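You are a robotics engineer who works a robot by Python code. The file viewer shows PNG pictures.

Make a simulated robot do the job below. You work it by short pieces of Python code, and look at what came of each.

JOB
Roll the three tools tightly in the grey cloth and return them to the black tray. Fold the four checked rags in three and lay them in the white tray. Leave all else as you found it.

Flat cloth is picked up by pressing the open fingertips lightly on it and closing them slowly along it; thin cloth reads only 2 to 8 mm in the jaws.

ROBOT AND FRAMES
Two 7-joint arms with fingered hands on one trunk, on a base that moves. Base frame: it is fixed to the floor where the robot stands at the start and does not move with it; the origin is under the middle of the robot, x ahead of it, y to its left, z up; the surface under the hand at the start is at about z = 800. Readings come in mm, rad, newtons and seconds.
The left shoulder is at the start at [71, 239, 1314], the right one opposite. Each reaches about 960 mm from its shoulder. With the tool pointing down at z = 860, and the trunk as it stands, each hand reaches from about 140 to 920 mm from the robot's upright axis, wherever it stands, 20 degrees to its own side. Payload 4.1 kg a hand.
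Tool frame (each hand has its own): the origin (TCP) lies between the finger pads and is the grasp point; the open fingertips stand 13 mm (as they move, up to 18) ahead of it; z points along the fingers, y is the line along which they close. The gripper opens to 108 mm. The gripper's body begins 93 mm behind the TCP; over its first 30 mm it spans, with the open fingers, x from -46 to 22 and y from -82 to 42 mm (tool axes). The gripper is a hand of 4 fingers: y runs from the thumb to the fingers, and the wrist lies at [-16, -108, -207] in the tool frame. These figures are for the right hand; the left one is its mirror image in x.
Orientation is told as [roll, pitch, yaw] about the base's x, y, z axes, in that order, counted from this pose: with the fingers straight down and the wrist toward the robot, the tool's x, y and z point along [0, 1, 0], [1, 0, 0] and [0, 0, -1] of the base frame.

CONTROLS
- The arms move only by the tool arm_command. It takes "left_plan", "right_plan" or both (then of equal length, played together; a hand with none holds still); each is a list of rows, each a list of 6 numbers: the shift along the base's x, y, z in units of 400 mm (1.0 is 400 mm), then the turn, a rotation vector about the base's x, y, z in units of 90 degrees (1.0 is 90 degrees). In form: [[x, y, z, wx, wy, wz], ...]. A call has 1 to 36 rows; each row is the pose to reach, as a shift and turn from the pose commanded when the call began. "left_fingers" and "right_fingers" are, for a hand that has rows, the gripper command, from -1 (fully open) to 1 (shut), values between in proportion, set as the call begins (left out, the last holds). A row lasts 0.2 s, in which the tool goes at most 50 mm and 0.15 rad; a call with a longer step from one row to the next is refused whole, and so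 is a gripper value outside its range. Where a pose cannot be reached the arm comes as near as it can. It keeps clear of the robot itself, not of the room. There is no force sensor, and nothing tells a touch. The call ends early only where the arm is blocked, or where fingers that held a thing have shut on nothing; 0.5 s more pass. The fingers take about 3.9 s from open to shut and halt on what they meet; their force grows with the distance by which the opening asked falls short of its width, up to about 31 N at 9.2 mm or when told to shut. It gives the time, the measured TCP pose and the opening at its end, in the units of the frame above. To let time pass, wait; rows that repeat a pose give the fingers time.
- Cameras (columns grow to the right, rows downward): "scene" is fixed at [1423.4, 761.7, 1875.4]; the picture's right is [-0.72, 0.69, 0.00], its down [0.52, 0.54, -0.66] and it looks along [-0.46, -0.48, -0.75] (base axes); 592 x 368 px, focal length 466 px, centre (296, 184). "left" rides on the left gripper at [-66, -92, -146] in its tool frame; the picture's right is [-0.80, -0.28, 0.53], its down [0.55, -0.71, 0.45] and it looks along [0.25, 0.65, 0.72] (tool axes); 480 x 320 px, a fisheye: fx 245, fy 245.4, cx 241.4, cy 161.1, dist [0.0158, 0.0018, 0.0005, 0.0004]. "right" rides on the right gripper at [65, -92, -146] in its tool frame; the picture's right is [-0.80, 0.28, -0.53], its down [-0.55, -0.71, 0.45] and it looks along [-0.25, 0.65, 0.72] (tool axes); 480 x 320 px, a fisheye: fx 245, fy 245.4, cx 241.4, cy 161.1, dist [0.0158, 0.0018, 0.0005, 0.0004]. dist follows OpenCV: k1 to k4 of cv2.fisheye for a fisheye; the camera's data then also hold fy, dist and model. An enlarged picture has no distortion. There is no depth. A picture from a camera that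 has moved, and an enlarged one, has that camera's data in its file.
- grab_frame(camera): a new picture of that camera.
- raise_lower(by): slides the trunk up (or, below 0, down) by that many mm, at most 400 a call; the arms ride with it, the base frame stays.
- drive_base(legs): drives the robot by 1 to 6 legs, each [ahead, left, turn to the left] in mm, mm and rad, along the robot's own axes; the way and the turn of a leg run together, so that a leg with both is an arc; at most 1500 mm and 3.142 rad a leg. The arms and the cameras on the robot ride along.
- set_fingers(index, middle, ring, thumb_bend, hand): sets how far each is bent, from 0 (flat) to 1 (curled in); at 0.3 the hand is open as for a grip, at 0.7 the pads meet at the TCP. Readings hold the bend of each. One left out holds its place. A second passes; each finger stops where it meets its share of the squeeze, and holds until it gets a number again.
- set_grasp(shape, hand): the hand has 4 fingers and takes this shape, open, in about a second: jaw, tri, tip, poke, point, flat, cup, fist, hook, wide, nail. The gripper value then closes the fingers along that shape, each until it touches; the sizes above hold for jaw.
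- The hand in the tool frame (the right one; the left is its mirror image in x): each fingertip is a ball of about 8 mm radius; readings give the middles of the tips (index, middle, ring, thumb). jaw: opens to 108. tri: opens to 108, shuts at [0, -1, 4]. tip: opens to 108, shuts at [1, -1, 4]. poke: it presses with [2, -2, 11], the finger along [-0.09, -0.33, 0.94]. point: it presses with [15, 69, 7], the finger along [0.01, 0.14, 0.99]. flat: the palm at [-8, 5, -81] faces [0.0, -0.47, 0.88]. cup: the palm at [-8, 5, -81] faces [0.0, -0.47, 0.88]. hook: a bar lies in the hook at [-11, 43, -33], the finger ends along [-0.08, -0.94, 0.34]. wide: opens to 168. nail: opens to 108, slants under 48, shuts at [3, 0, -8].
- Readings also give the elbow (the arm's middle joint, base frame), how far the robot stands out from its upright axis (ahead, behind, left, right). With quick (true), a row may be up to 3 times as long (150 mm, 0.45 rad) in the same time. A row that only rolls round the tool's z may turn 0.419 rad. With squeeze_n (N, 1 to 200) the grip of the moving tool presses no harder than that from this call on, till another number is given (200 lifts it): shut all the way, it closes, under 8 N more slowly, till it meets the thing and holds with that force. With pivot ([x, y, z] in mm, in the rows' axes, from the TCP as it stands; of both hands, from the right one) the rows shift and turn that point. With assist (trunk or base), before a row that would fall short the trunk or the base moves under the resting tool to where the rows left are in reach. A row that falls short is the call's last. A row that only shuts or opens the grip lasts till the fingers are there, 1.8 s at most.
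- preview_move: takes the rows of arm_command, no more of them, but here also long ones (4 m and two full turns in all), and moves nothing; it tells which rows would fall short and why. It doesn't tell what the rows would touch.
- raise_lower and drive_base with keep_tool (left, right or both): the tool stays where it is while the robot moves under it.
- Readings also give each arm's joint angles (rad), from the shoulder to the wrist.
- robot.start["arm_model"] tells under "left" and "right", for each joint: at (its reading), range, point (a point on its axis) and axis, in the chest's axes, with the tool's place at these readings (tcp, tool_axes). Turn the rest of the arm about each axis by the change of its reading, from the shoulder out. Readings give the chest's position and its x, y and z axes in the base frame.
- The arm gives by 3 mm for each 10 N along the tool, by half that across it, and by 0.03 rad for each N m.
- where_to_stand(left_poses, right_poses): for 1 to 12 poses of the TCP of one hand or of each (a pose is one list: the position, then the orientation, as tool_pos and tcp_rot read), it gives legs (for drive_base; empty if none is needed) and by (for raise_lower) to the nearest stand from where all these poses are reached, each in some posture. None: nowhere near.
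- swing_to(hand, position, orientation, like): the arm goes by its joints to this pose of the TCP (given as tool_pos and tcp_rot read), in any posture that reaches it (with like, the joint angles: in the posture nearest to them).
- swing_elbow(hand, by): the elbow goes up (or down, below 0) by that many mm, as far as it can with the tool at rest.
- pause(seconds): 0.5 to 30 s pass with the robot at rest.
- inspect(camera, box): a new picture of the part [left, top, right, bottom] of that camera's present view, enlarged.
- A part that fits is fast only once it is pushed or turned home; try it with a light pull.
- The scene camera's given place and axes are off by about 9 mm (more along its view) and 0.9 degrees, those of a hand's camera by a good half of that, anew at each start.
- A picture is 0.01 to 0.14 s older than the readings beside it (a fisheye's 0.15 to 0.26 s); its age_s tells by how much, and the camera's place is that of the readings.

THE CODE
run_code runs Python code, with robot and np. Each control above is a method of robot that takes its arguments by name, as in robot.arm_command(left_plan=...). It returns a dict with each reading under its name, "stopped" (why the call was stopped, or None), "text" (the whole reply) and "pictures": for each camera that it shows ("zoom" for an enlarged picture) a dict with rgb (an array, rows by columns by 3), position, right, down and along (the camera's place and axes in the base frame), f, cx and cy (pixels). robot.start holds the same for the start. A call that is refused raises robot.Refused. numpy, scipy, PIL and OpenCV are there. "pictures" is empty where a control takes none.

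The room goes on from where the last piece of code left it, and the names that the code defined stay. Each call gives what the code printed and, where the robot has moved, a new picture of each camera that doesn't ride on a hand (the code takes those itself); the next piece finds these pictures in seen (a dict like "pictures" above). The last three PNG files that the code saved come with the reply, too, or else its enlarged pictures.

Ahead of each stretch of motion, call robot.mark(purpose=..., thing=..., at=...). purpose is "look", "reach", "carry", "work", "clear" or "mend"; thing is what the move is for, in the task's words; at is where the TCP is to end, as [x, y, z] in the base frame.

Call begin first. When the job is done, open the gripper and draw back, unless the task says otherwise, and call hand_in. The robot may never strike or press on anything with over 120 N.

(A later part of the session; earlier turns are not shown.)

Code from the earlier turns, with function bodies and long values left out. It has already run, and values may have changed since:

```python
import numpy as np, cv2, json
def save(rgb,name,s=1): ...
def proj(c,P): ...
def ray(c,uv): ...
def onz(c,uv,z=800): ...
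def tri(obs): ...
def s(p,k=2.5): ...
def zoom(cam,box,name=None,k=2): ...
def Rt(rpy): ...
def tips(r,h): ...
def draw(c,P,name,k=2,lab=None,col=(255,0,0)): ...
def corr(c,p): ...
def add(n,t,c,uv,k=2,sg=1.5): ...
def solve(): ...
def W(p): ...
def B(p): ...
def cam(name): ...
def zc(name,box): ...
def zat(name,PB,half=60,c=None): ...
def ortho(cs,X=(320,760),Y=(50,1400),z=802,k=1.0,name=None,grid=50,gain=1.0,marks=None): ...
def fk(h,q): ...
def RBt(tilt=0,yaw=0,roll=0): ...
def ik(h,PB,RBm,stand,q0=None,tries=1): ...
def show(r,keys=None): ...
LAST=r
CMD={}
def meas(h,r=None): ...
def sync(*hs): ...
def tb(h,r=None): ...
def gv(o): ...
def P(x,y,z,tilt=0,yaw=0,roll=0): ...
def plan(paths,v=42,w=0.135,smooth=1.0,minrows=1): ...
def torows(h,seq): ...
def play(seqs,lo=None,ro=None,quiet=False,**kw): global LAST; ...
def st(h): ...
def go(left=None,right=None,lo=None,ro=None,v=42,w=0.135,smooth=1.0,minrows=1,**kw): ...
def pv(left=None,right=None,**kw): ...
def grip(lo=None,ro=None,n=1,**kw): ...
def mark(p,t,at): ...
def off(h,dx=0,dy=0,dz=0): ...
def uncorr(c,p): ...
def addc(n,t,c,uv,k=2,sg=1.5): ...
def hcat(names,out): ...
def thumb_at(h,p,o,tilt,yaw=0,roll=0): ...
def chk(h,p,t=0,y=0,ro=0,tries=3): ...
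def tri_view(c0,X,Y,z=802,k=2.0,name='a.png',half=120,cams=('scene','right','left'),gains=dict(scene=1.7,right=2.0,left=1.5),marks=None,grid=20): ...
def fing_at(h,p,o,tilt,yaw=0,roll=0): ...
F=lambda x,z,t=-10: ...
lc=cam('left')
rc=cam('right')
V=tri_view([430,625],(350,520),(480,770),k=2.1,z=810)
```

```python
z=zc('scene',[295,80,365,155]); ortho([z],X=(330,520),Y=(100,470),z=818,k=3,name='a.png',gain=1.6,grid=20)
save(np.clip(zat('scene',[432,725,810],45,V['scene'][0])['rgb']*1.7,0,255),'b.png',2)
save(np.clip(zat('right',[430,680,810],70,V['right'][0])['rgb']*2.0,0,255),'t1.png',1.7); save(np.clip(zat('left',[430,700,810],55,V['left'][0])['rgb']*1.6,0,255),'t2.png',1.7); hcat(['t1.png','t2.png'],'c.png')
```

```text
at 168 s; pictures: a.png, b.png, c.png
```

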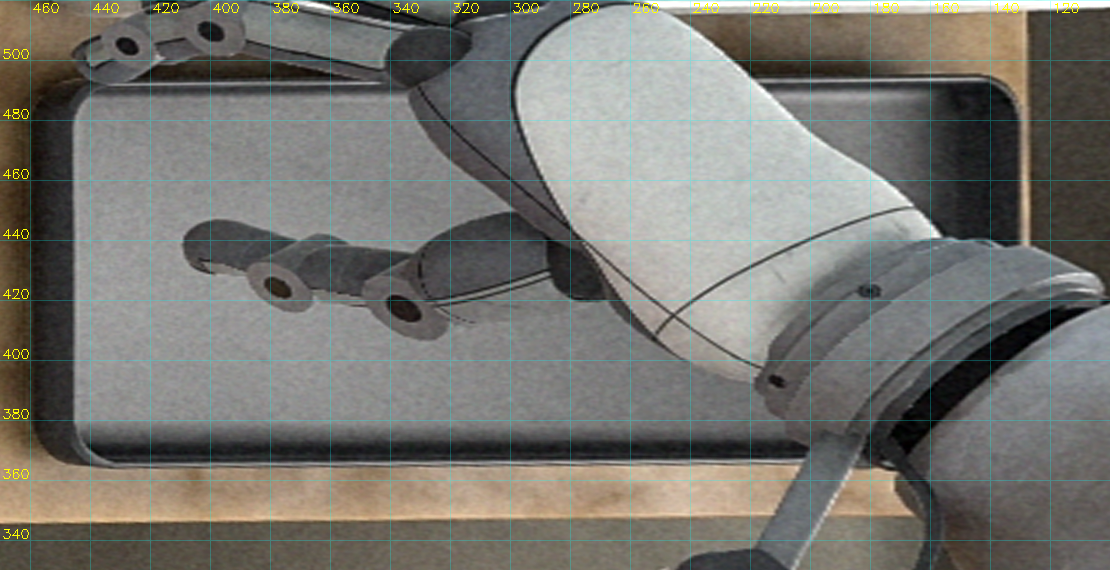

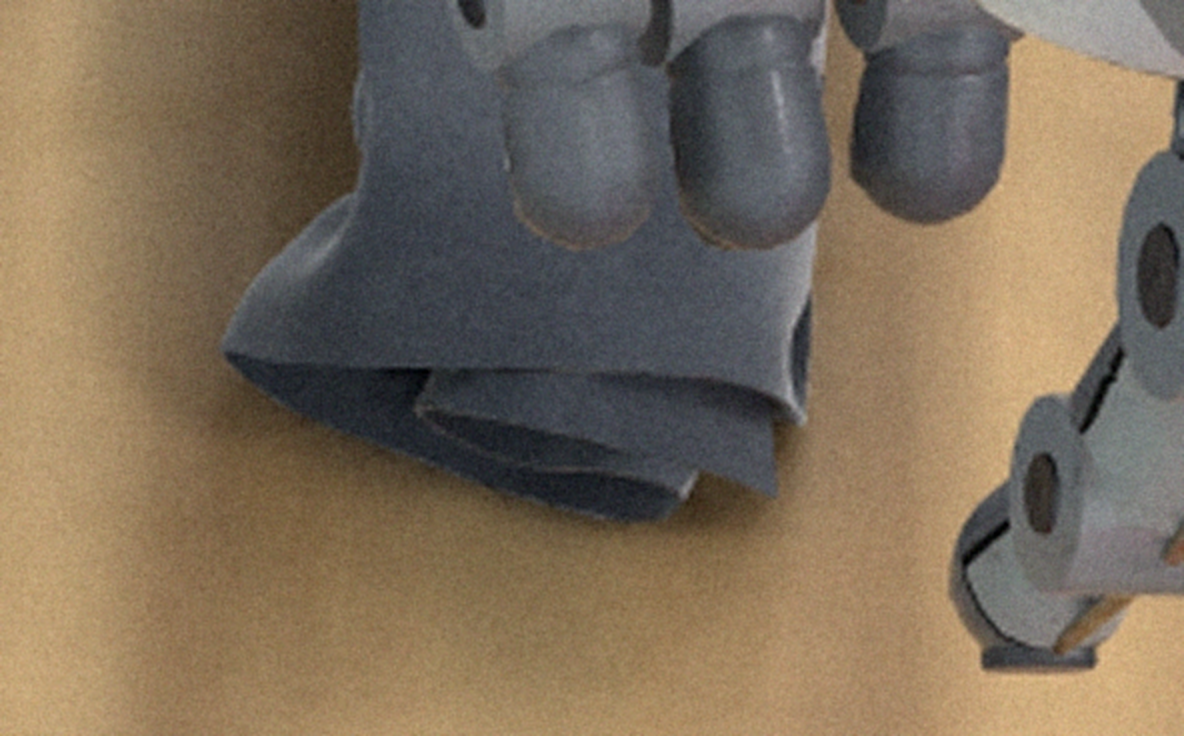

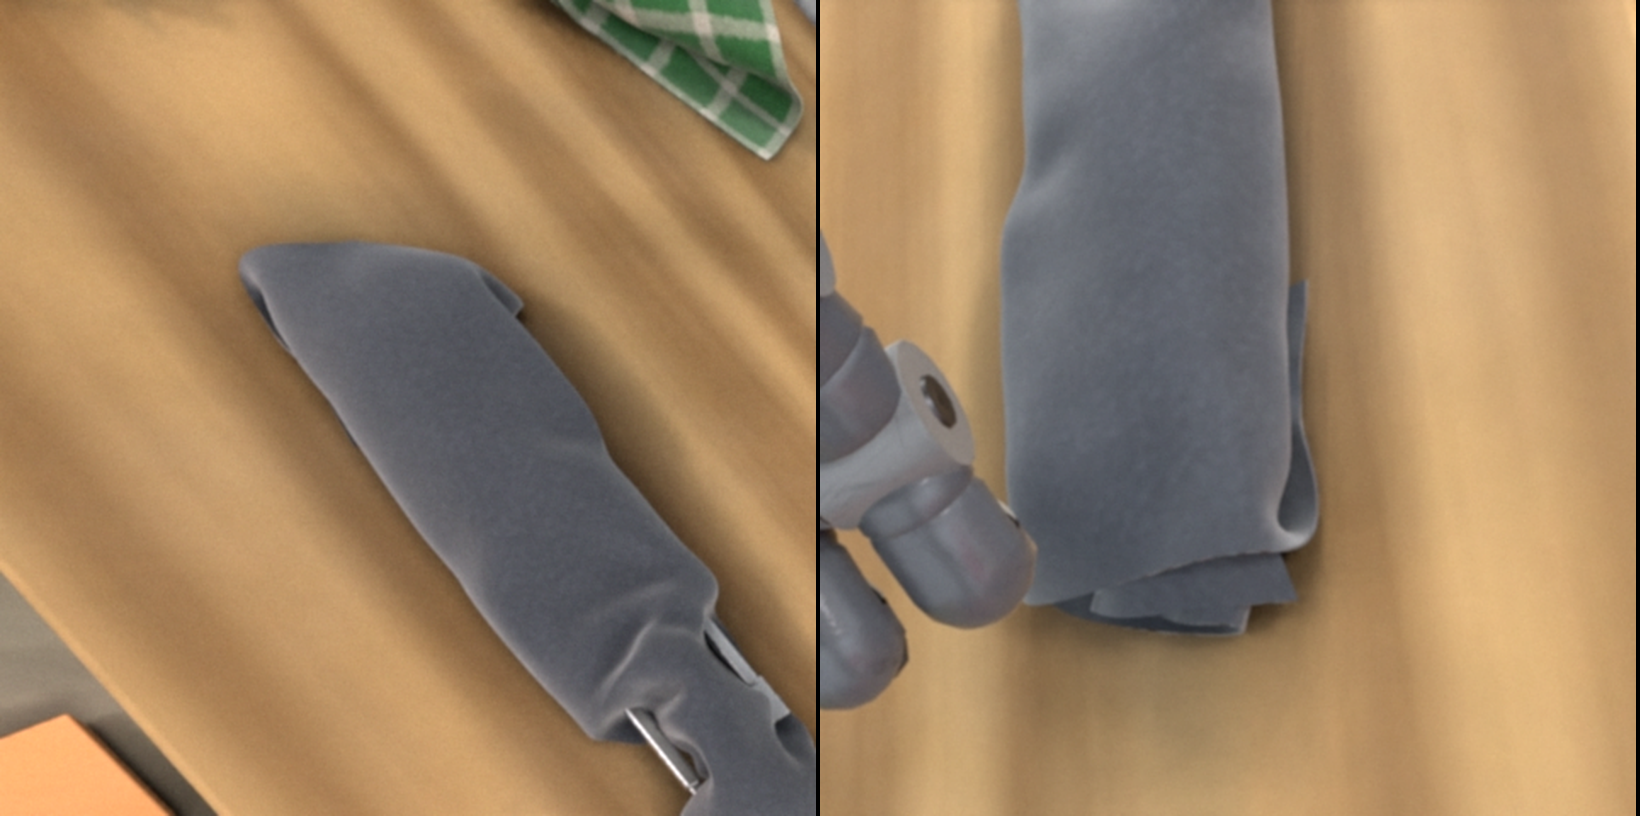

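```python
mark('mend','the rolled tools',[429,630,814])
go(left=[P(425,680,880,1,-25,3),P(429,630,850,1,0),P(429,630,814,1,0)],lo=62,v=[34,24,9])
grip(lo=20,squeeze_n=14)
mark('mend','the rolled tools',[540,640,925])
go(left=[P(431,630,830,1,0),P(540,640,925,-10,0)],right=[P(470,475,888,0,18,5),P(490,420,900,0,0,50)],ro=30,v=[6,22])
print(LAST['left_fingertips'],LAST['right_joint angles'])
rc=cam('right'); lc=cam('left')
save(np.clip(zat('scene',[530,600,900],120)['rgb']*1.6,0,255),'b.png',2)
save(np.clip(rc['rgb']*2.0,0,255),'t1.png',1.7); save(np.clip(lc['rgb']*1.6,0,255),'t2.png',1.7); hcat(['t1.png','t2.png'],'c.png')
```

```text
t172.2 left [429.  630.2 814.4] err [0.  0.2 0.4] tilt 0.9 yaw -0.2 roll 0.2 open 60.9 tips [[468.4, 622.3, 811.4], [467.9, 640.1, 810.4], [468.2, 658.0, 815.6], [389.8, 634.7, 810.3]]
t173.7 left [428.8 630.3 814.7] err [-0.2  0.3  0.7] tilt 0.9 yaw -0.2 roll 0.2 open 33.6 tips [[453.9, 620.8, 810.0], [453.6, 639.4, 810.8], [452.9, 658.2, 815.2], [399.7, 632.7, 811.8]]
t177.2 left [540.4 640.  925. ] err [0.4 0.  0. ] tilt -9.8 yaw 0.1 roll -0.1 open 33.3 tips [[562.7, 631.1, 916.5], [564.3, 649.3, 915.7], [564.0, 668.0, 920.9], [511.4, 642.3, 927.6]]
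t177.2 right [489.7 420.7 901. ] err [-0.3  0.7  1. ] tilt -0.3 yaw -0.3 roll 50.0 open 28.2 tips [[513.3, 429.9, 904.6], [512.4, 418.1, 890.4], [512.7, 403.4, 879.4], [467.1, 422.2, 898.0]]
[[-8.9, 23.4, 4.6], [9.3, 25.1, 5.1], [28.0, 24.0, 0.0], [2.3, -29.1, 2.4]] [-0.068, 0.621, -0.696, 1.936, 0.166, -0.45, 1.4]
at 178 s; pictures: scene, b.png, c.png
```

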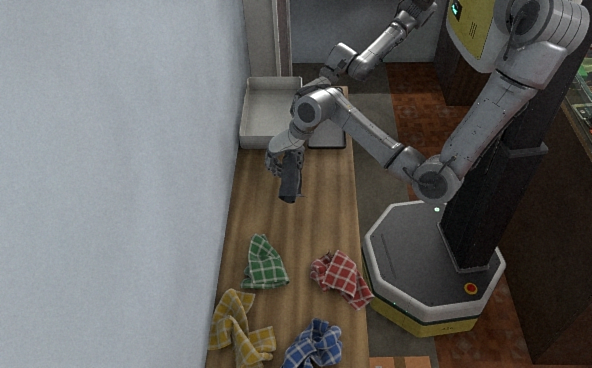

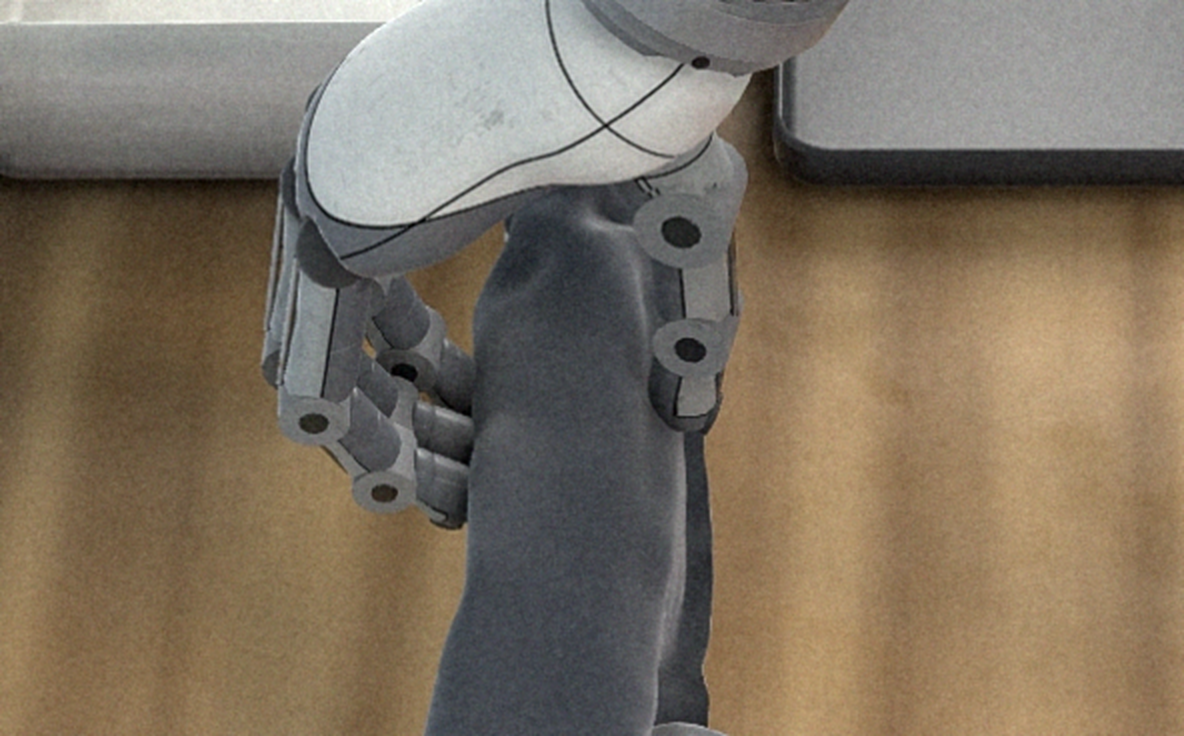

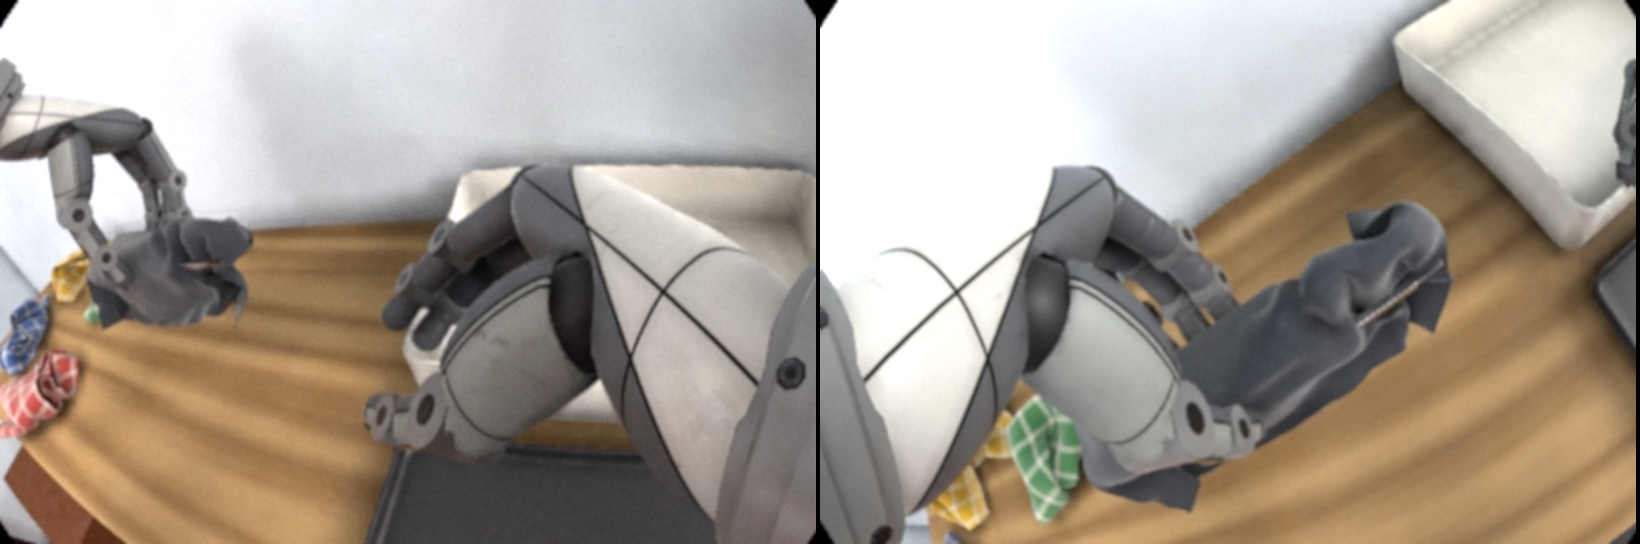

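```python
cs=cam('scene'); cr=cam('right'); cl=cam('left')
save(cs['rgb'],'a.png',2); save(cr['rgb'],'b.png',2); save(cl['rgb'],'c.png',2)
print(CMD)
```

```text
{'left': (array([540., 640., 925.]), array([[ 0.  ,  0.98, -0.17],
       [ 1.  , -0.  ,  0.  ],
       [-0.  , -0.17, -0.98]])), 'right': (array([490., 420., 900.]), array([[-0.  ,  1.  , -0.  ],
       [ 0.64,  0.  ,  0.77],
       [ 0.77,  0.  , -0.64]]))}
at 181 s; pictures: a.png, b.png, c.png
```

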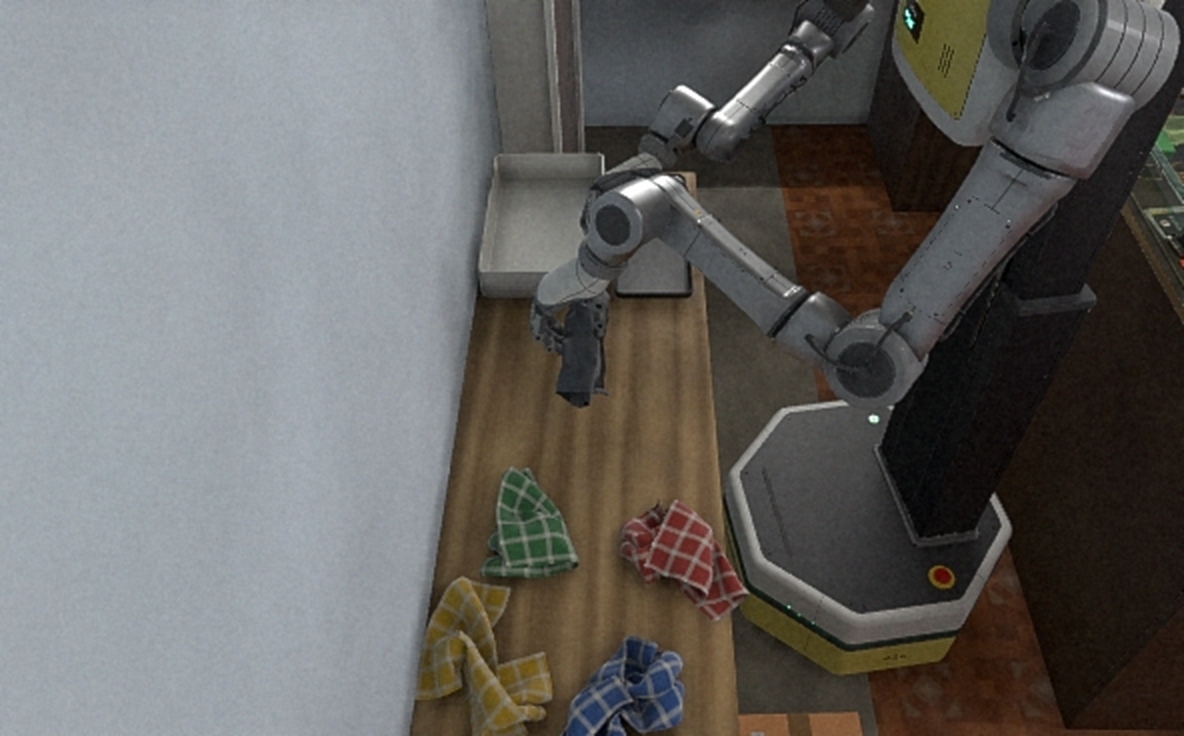

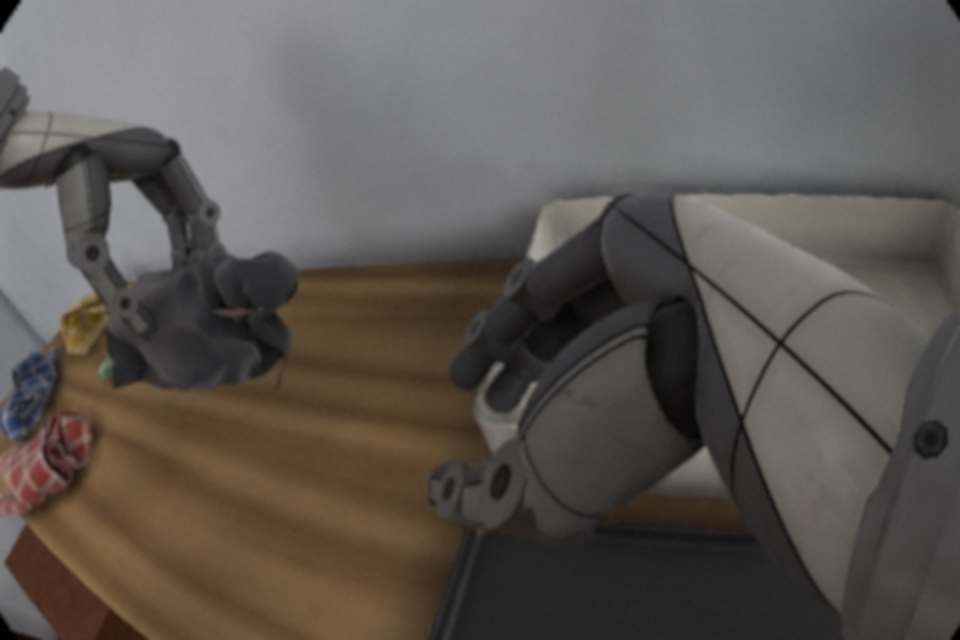

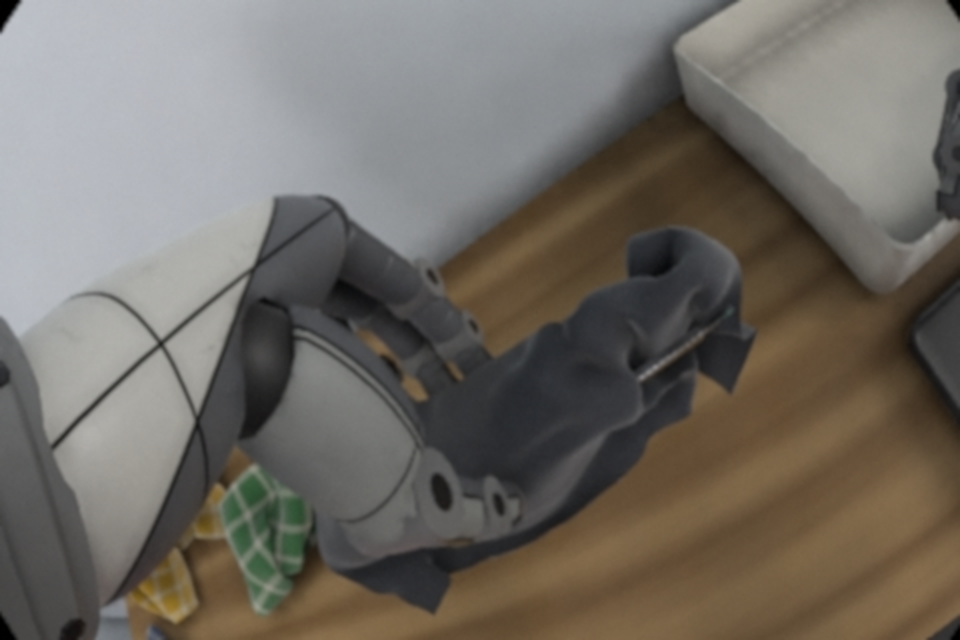

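```python
zr=zc('right',[40,110,170,215]); zl=zc('left',[270,90,400,220]); zs=zc('scene',[250,130,340,215])
def br(c,g): return np.clip(np.asarray(c['rgb']).astype(float)*g,0,255)
save(br(zr,2.2),'a.png',2); save(br(zl,2.0),'b.png',2); save(br(zs,2.0),'c.png',2)
print(zr['rgb'].shape,zl['rgb'].shape,zs['rgb'].shape)
```

```text
(480, 480, 3) (480, 480, 3) (368, 592, 3)
at 184 s; pictures: a.png, b.png, c.png
```

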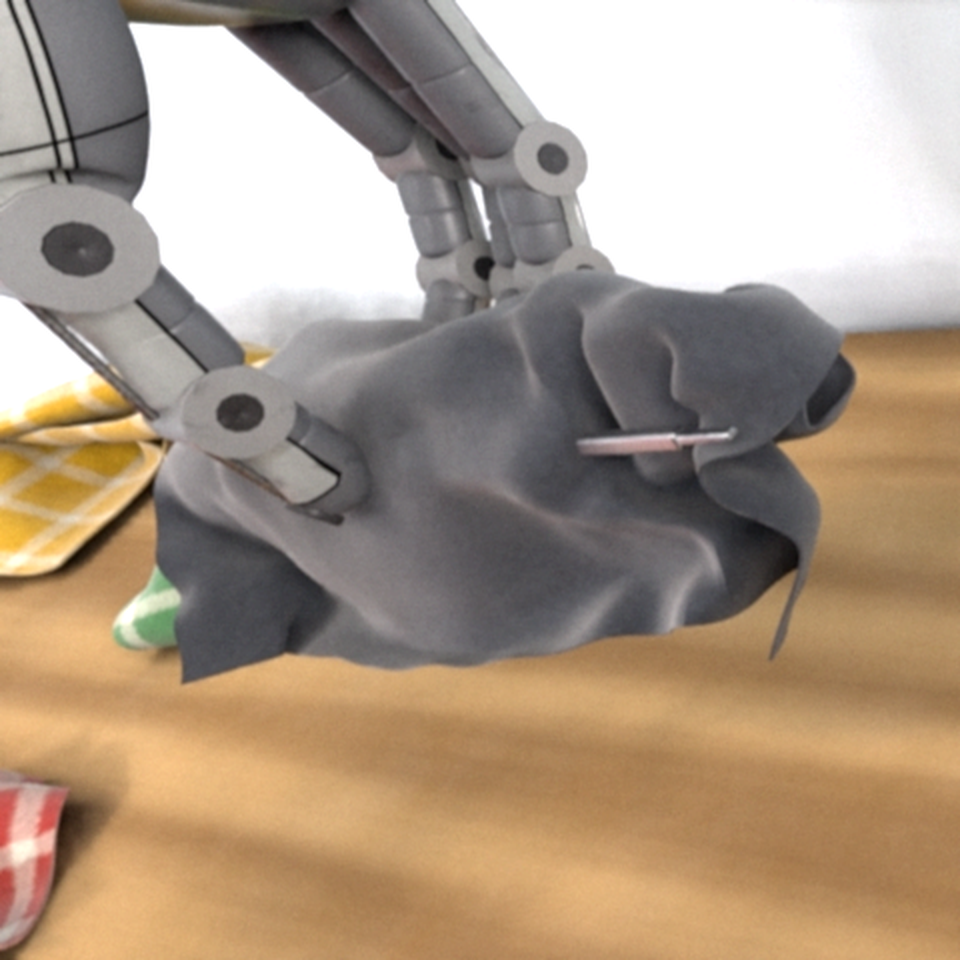

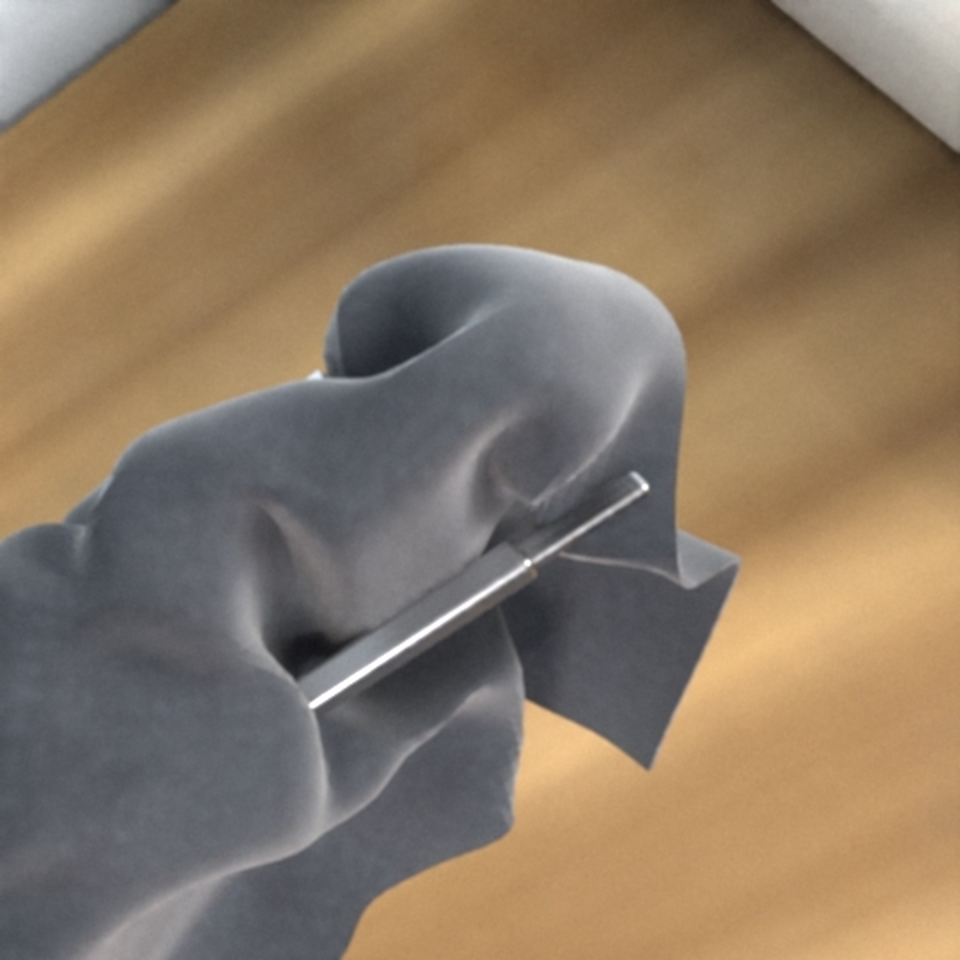

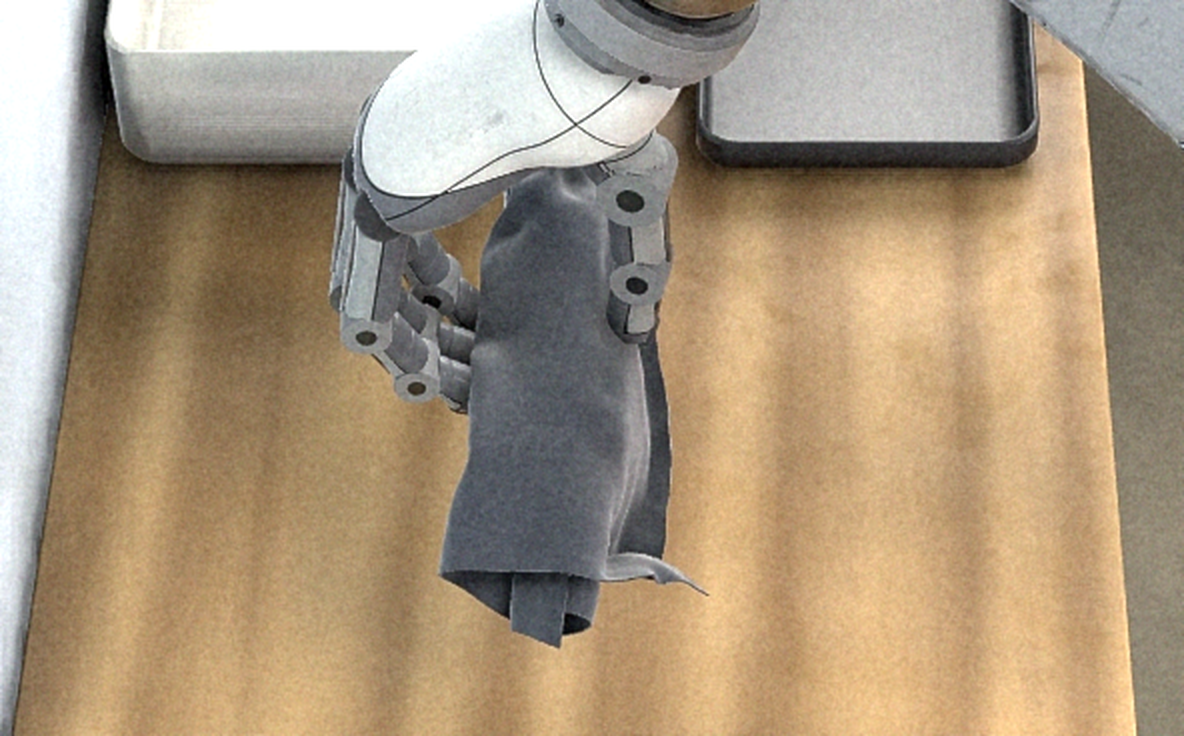

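```python
def T2(a,ua,b,ub,s=2):
    r=tri([(a,np.array(ua)/s),(b,np.array(ub)/s)])
    return r
for n,ua,ub in (('corner',(772,660),(650,770)),('edge1',(820,520),(740,563)),('edge2',(698,462),(688,587)),('redtip',(736,432),(645,485)),('red exit',(580,442),(312,708)),('tail edge',(795,570),(525,700))):
    r=T2(zr,ua,zl,ub); print(n,r if not isinstance(r,tuple) else (B(r[0]).round(1),r[1:]))
print(T2(zr,(183,685),zs,(709,596)))
```

```text
corner (array([509.2, 552.5, 878.7]), ([np.float64(0.7905817808732296), np.float64(0.7905817808732899)],))
edge1 (array([521.9, 533.4, 904.6]), ([np.float64(2.209598819695413), np.float64(2.2095988196955383)],))
edge2 (array([516.6, 543.3, 926.2]), ([np.float64(1.4992180968596114), np.float64(1.4992180968596271)],))
redtip (array([526.2, 540.6, 926.2]), ([np.float64(0.2863435586559477), np.float64(0.2863435586558603)],))
red exit (array([523.6, 580. , 926.1]), ([np.float64(0.12480553516818935), np.float64(0.1248055351680456)],))
tail edge (array([525.9, 558.4, 883.2]), ([np.float64(2.524717691113094), np.float64(2.524717691113148)],))
(array([851.56, 167.85, 882.35]), [np.float64(1.1434302122063442), np.float64(1.1434302122062172)])
at 184 s; pictures: none, as the robot has not moved
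```

```python
for ua in ((780,525),(795,540),(805,555),(812,540)):
    r=T2(zr,ua,zl,(740,563)); print(ua,B(r[0]).round(1),np.round(r[1],1))
for ua,ub in (((852,380),(420,250)),((785,440),(330,370)),((838,345),(600,270))):
    r=T2(zr,ua,zl,ub); print(ua,B(r[0]).round(1),np.round(r[1],1))
pv(right=[P(516,490,897,0,0,68),P(518,548,891,0,0,70)])
chk('right',(518,548,891),0,0,70)
chk('right',(580,520,1160),0,0,60)
chk('right',(430,510,1070),0,0,45)
chk('right',(620,510,835),0,0,35)
for p,ro in (((540,600,950),-70),((500,560,950),-90),((430,750,1070),-45),((620,750,835),-35)):
    chk('left',p,0,0,ro)
```

```text
(780, 525) [518.5 535.5 909.7] [0.1 0.1]
(795, 540) [519.1 534.7 905.4] [0.6 0.6]
(805, 555) [519.2 534.3 901.9] [1.3 1.3]
(812, 540) [520.5 533.9 902.9] [0.2 0.2]
(852, 380) [562.6 542.2 914.6] [5.5 5.5]
(785, 440) [555.8 558.9 907.4] [8.8 8.8]
(838, 345) [548.1 530.1 928.3] [0.8 0.8]
every row is in reach
right fingertips at the last pose, as now bent (base frame): [[776.0, 11.0, 898.0], [771.0, 6.0, 880.0], [764.0, -1.0, 866.0], [740.0, 39.0, 890.0]]
   right (518, 548, 891) 0 0 70 [ 0.06  0.35 -0.75  1.6   0.29 -0.11  1.37] err 0.0 margin 0.75 elbow [ 151.  144. 1030.] wrist [410. 348. 947.]
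   right (580, 520, 1160) 0 0 60 [ 0.39  0.61 -0.62  2.19  0.4  -0.91  1.64] err 0.0 margin 0.32 elbow [ 287.   84. 1108.] wrist [ 472.  333. 1249.]
   right (430, 510, 1070) 0 0 45 [ 0.3   0.75 -1.08  2.41 -0.1  -1.11  1.92] err 0.5 margin 0.10 elbow [ 249.   35. 1116.] wrist [ 322.  352. 1204.]
   right (620, 510, 835) 0 0 35 [ 0.33  0.35 -0.79  1.41  0.13 -0.59  1.33] err 0.0 margin 0.76 elbow [ 253.  168. 1056.] wrist [512. 378. 995.]
   left (540, 600, 950) 0 0 -70 [ 0.14  0.04 -0.04  1.66  1.17 -1.08  0.21] err 0.0 margin 0.44 elbow [  93.  744. 1020.] wrist [ 432.  800. 1006.]
   left (500, 560, 950) 0 0 -90 [ 0.06 -0.15  0.15  1.57  1.4  -1.22  0.04] err 0.0 margin 0.25 elbow [  71.  674. 1018.] wrist [392. 767. 934.]
   left (430, 750, 1070) 0 0 -45 [ 0.02  0.36  0.08  2.29  1.03 -1.45  0.52] err 0.1 margin 0.23 elbow [  27.  858. 1037.] wrist [ 322.  908. 1205.]
   left (620, 750, 835) 0 0 -35 [ 0.4   0.29 -0.22  1.22  0.95 -0.87  0.04] err 0.1 margin 0.69 elbow [ 180.  835. 1068.] wrist [512. 882. 995.]
at 188 s; pictures: scene
```

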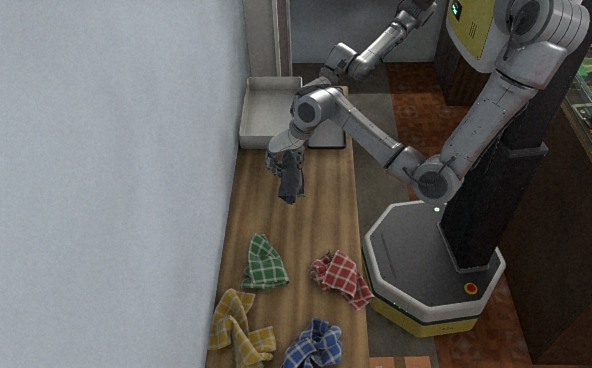

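```python
mark('mend','grey cloth',(518,554,895))
go(right=[P(516,500,899,0,0,68),P(518,554,894,0,0,70)],ro=34,v=[40,25])
zr=zat('right',(518,556,893),45); zl=zat('left',(518,556,893),45)
save(br(zr,2.2),'a.png',1.5); save(br(zl,2.0),'b.png',1.5); hcat(['a.png','b.png'],'c.png')
```

```text
t189.4 right [518.2 555.1 895.1] err [0.2 1.1 1.1] tilt -0.2 yaw 0.0 roll 69.9 open 31.8 tips [[543.7, 562.8, 902.5], [542.8, 556.1, 883.5], [543.7, 545.8, 869.6], [493.9, 557.9, 892.2]]
at 190 s; pictures: scene, c.png
```

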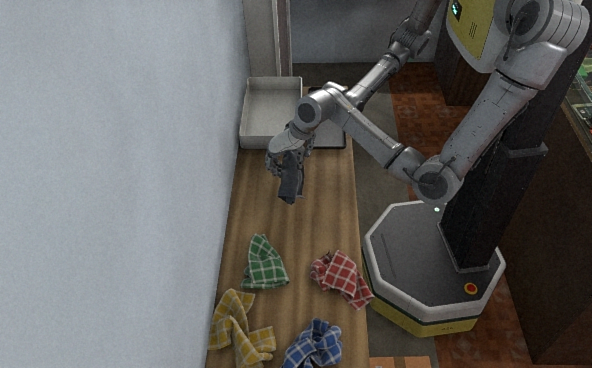

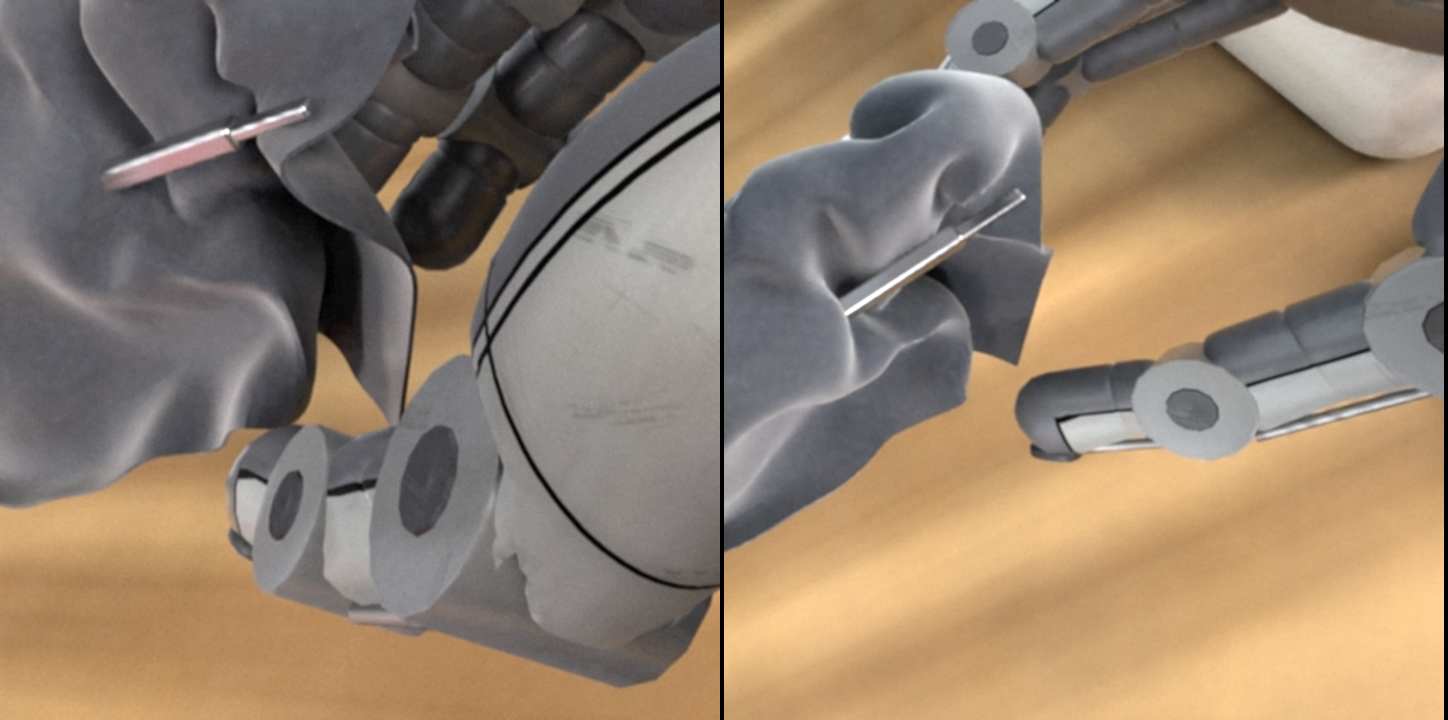

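```python
grip(ro=0,n=1,squeeze_n=20)
zr=zat('right',(518,556,893),45); zl=zat('left',(518,556,893),45)
save(br(zr,2.2),'a.png',1.5); save(br(zl,2.0),'b.png',1.5); hcat(['a.png','b.png'],'c.png')
print(LAST['text'])
```

```text
t195.3 right [518.3 555.1 894.1] err [0.3 1.1 0.1] tilt -0.3 yaw 0.0 roll 69.8 open 0.0 tips [[523.0, 562.1, 901.1], [521.5, 556.8, 884.3], [518.5, 545.7, 868.8], [511.2, 558.6, 893.6]]
t: 195.3
left_tool_pos: [834.8, 70.6, 924.9]
left_tcp_rot: [-0.002, 0.173, -0.784]
left_opening: 33.3
left_shape: jaw
left_bend: [0.58, 0.57, 0.58, 0.56]
left_fingertips: [[-8.0, 23.7, 4.2], [9.3, 25.1, 5.1], [28.0, 24.0, 0.0], [2.3, -29.1, 2.4]]
left_joint angles: [0.393, 0.239, -0.679, 1.77, 0.152, -1.511, 0.668]
left_elbow: [692.0, 444.0, 1056.0]
right_tool_pos: [759.0, 26.0, 894.1]
right_tcp_rot: [1.218, 0.005, -0.785]
right_opening: 0.0
right_shape: jaw
right_bend: [0.69, 0.71, 0.72, 0.7]
right_fingertips: [[9.0, 4.7, 4.2], [-8.6, 3.2, 5.0], [-27.0, 0.3, 0.0], [0.7, -7.1, 3.5]]
right_joint angles: [0.049, 0.328, -0.737, 1.621, 0.284, -0.147, 1.346]
right_elbow: [210.0, 2.0, 1027.1]
right joints allow a turn about the tool's z of: [2.793, -5.585]
trunk travel left (down, up): [-901.0, 39.0]
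robot x, y, heading: [317.1, 347.8, -0.625]
stands out: [650.0, 290.0, 370.0, 420.0]
chest position: [320.7, 342.7, 1394.4]
chest axes: [[0.8121, -0.5835, -0.003], [0.5835, 0.8121, 0.0002], [0.0023, -0.0019, 1.0]]
at 196 s; pictures: scene, c.png
```

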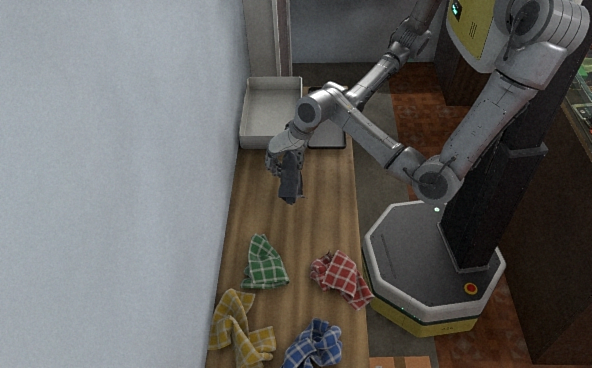

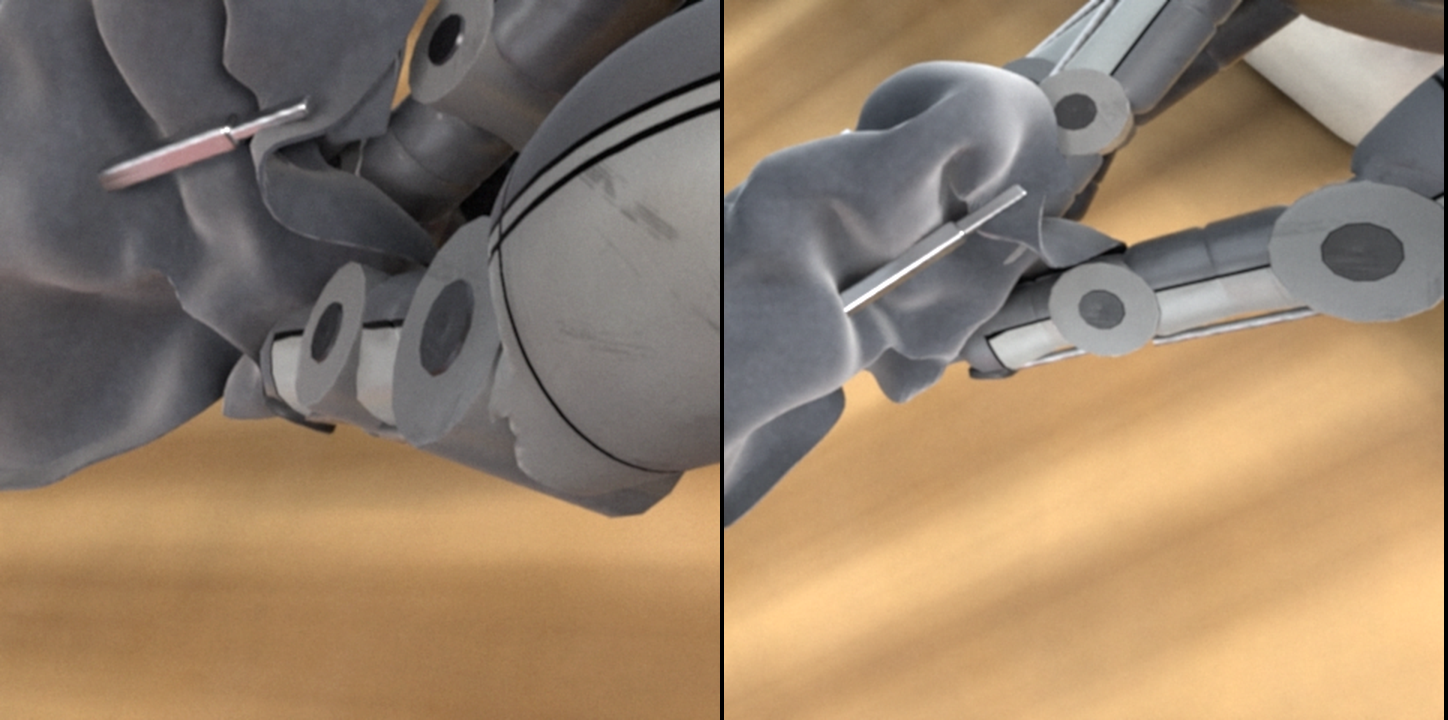

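```python
mark('mend','grey cloth',(555,640,815))
go(left=[P(552,640,915,-8,0),P(555,640,840,-2,0),P(555,640,815,0,0)],right=[P(502,552,895,0,0,64),P(503,553,855,0,0,48),P(503,553,845,0,0,45)],v=[25,35,18])
grip(lo=56,n=1)
go(left=[P(555,642,870,0,0,0),P(540,720,920,0,0,-25)],v=[30,42])
zl=zat('left',(545,620,815),130); zs=zat('scene',(545,620,815),130); zr=zat('right',(545,600,815),80)
save(br(zl,1.8),'a.png',1.5); save(br(zr,2.2),'b.png',1.5); hcat(['a.png','b.png'],'c.png'); save(br(zs,1.8),'d.png',2)
```

```text
t198.4 left [555.1 640.2 815.1] err [0.1 0.2 0.1] tilt -0.1 yaw 0.0 roll -0.2 open 33.6 tips [[579.5, 632.3, 810.0], [578.7, 649.1, 810.1], [579.1, 668.2, 814.9], [526.0, 642.5, 812.7]]
t198.4 right [502.7 553.9 845.7] err [-0.3  0.9  0.7] tilt -0.2 yaw -0.3 roll 45.0 open 0.0 tips [[507.4, 563.2, 849.1], [504.2, 550.5, 836.1], [502.8, 534.8, 826.6], [496.4, 557.7, 843.2]]
t199.8 left [555.1 640.3 815. ] err [0.1 0.3 0. ] tilt -0.1 yaw 0.0 roll -0.2 open 55.5 tips [[590.3, 631.8, 811.8], [591.0, 650.1, 811.1], [591.0, 668.6, 814.9], [519.5, 644.7, 812.3]]
t201.8 left [539.9 720.9 920.4] err [-0.1  0.9  0.4] tilt -0.0 yaw 0.3 roll -25.1 open 55.5 tips [[575.1, 712.0, 921.1], [575.7, 728.4, 912.8], [575.6, 746.8, 908.5], [504.3, 723.5, 916.0]]
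at 202 s; pictures: scene, c.png, d.png
```

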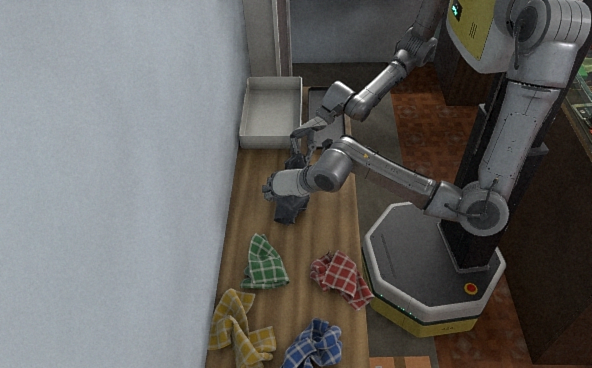

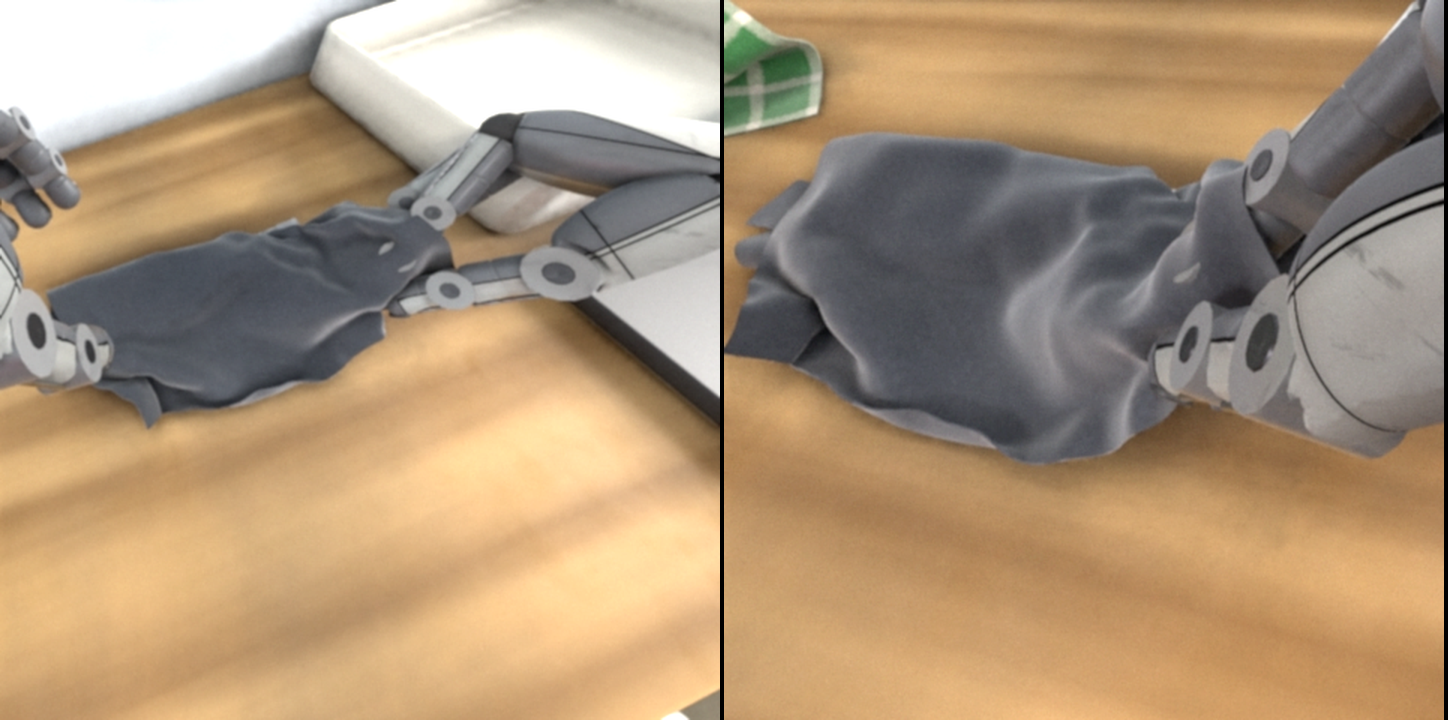

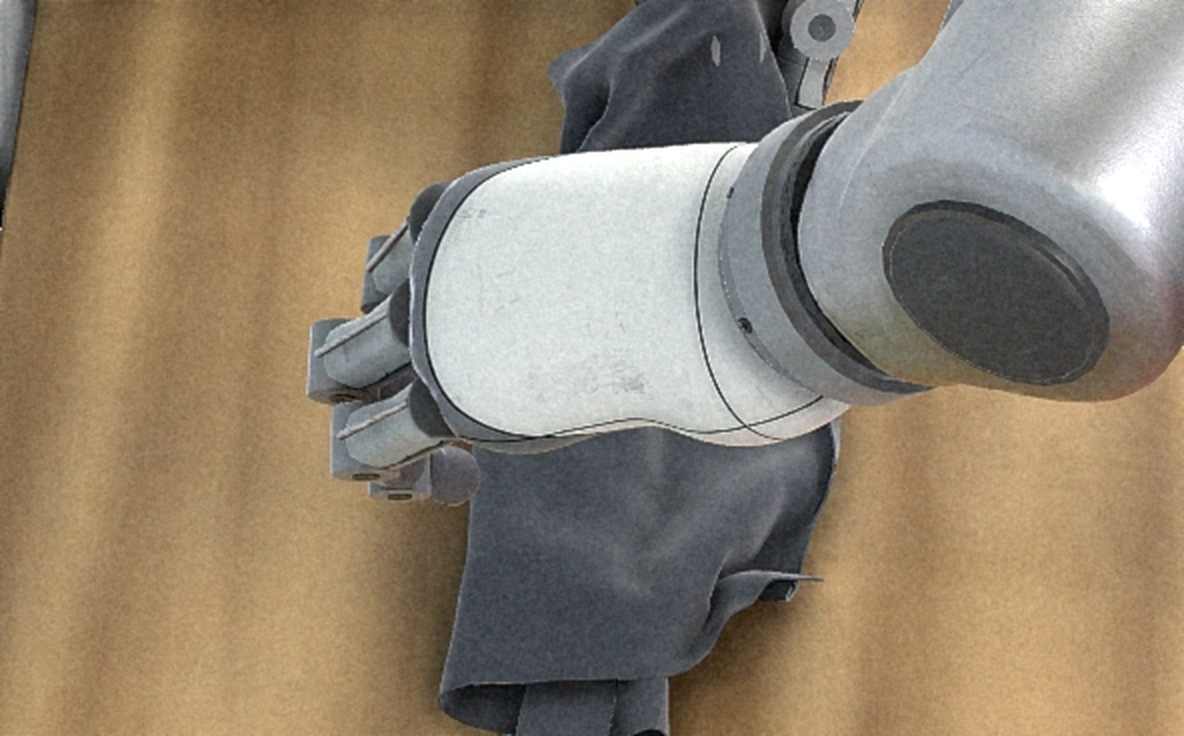

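```python
mark('mend','grey cloth',(600,570,950))
go(right=[P(540,560,885,0,0,45),P(590,570,915,0,0,45),P(605,572,950,0,0,45)],v=22)
def look3(c,half=130,hs=None,hr=None):
    global zl,zs,zr
    zl=zat('left',c,half); zs=zat('scene',c,hs or half); zr=zat('right',c,hr or half)
    save(br(zl,1.7),'a.png',1.5); save(br(zr,2.1),'b.png',1.5); hcat(['a.png','b.png'],'c.png'); save(br(zs,1.7),'d.png',2)
look3((560,620,850))
```

```text
t203.8 right [604.9 572.8 950.7] err [-0.1  0.8  0.7] tilt -0.2 yaw -0.3 roll 44.9 open 0.0 tips [[609.6, 582.1, 954.1], [606.8, 569.6, 941.4], [605.0, 553.6, 931.6], [598.6, 576.6, 948.2]]
at 204 s; pictures: scene, c.png, d.png
```

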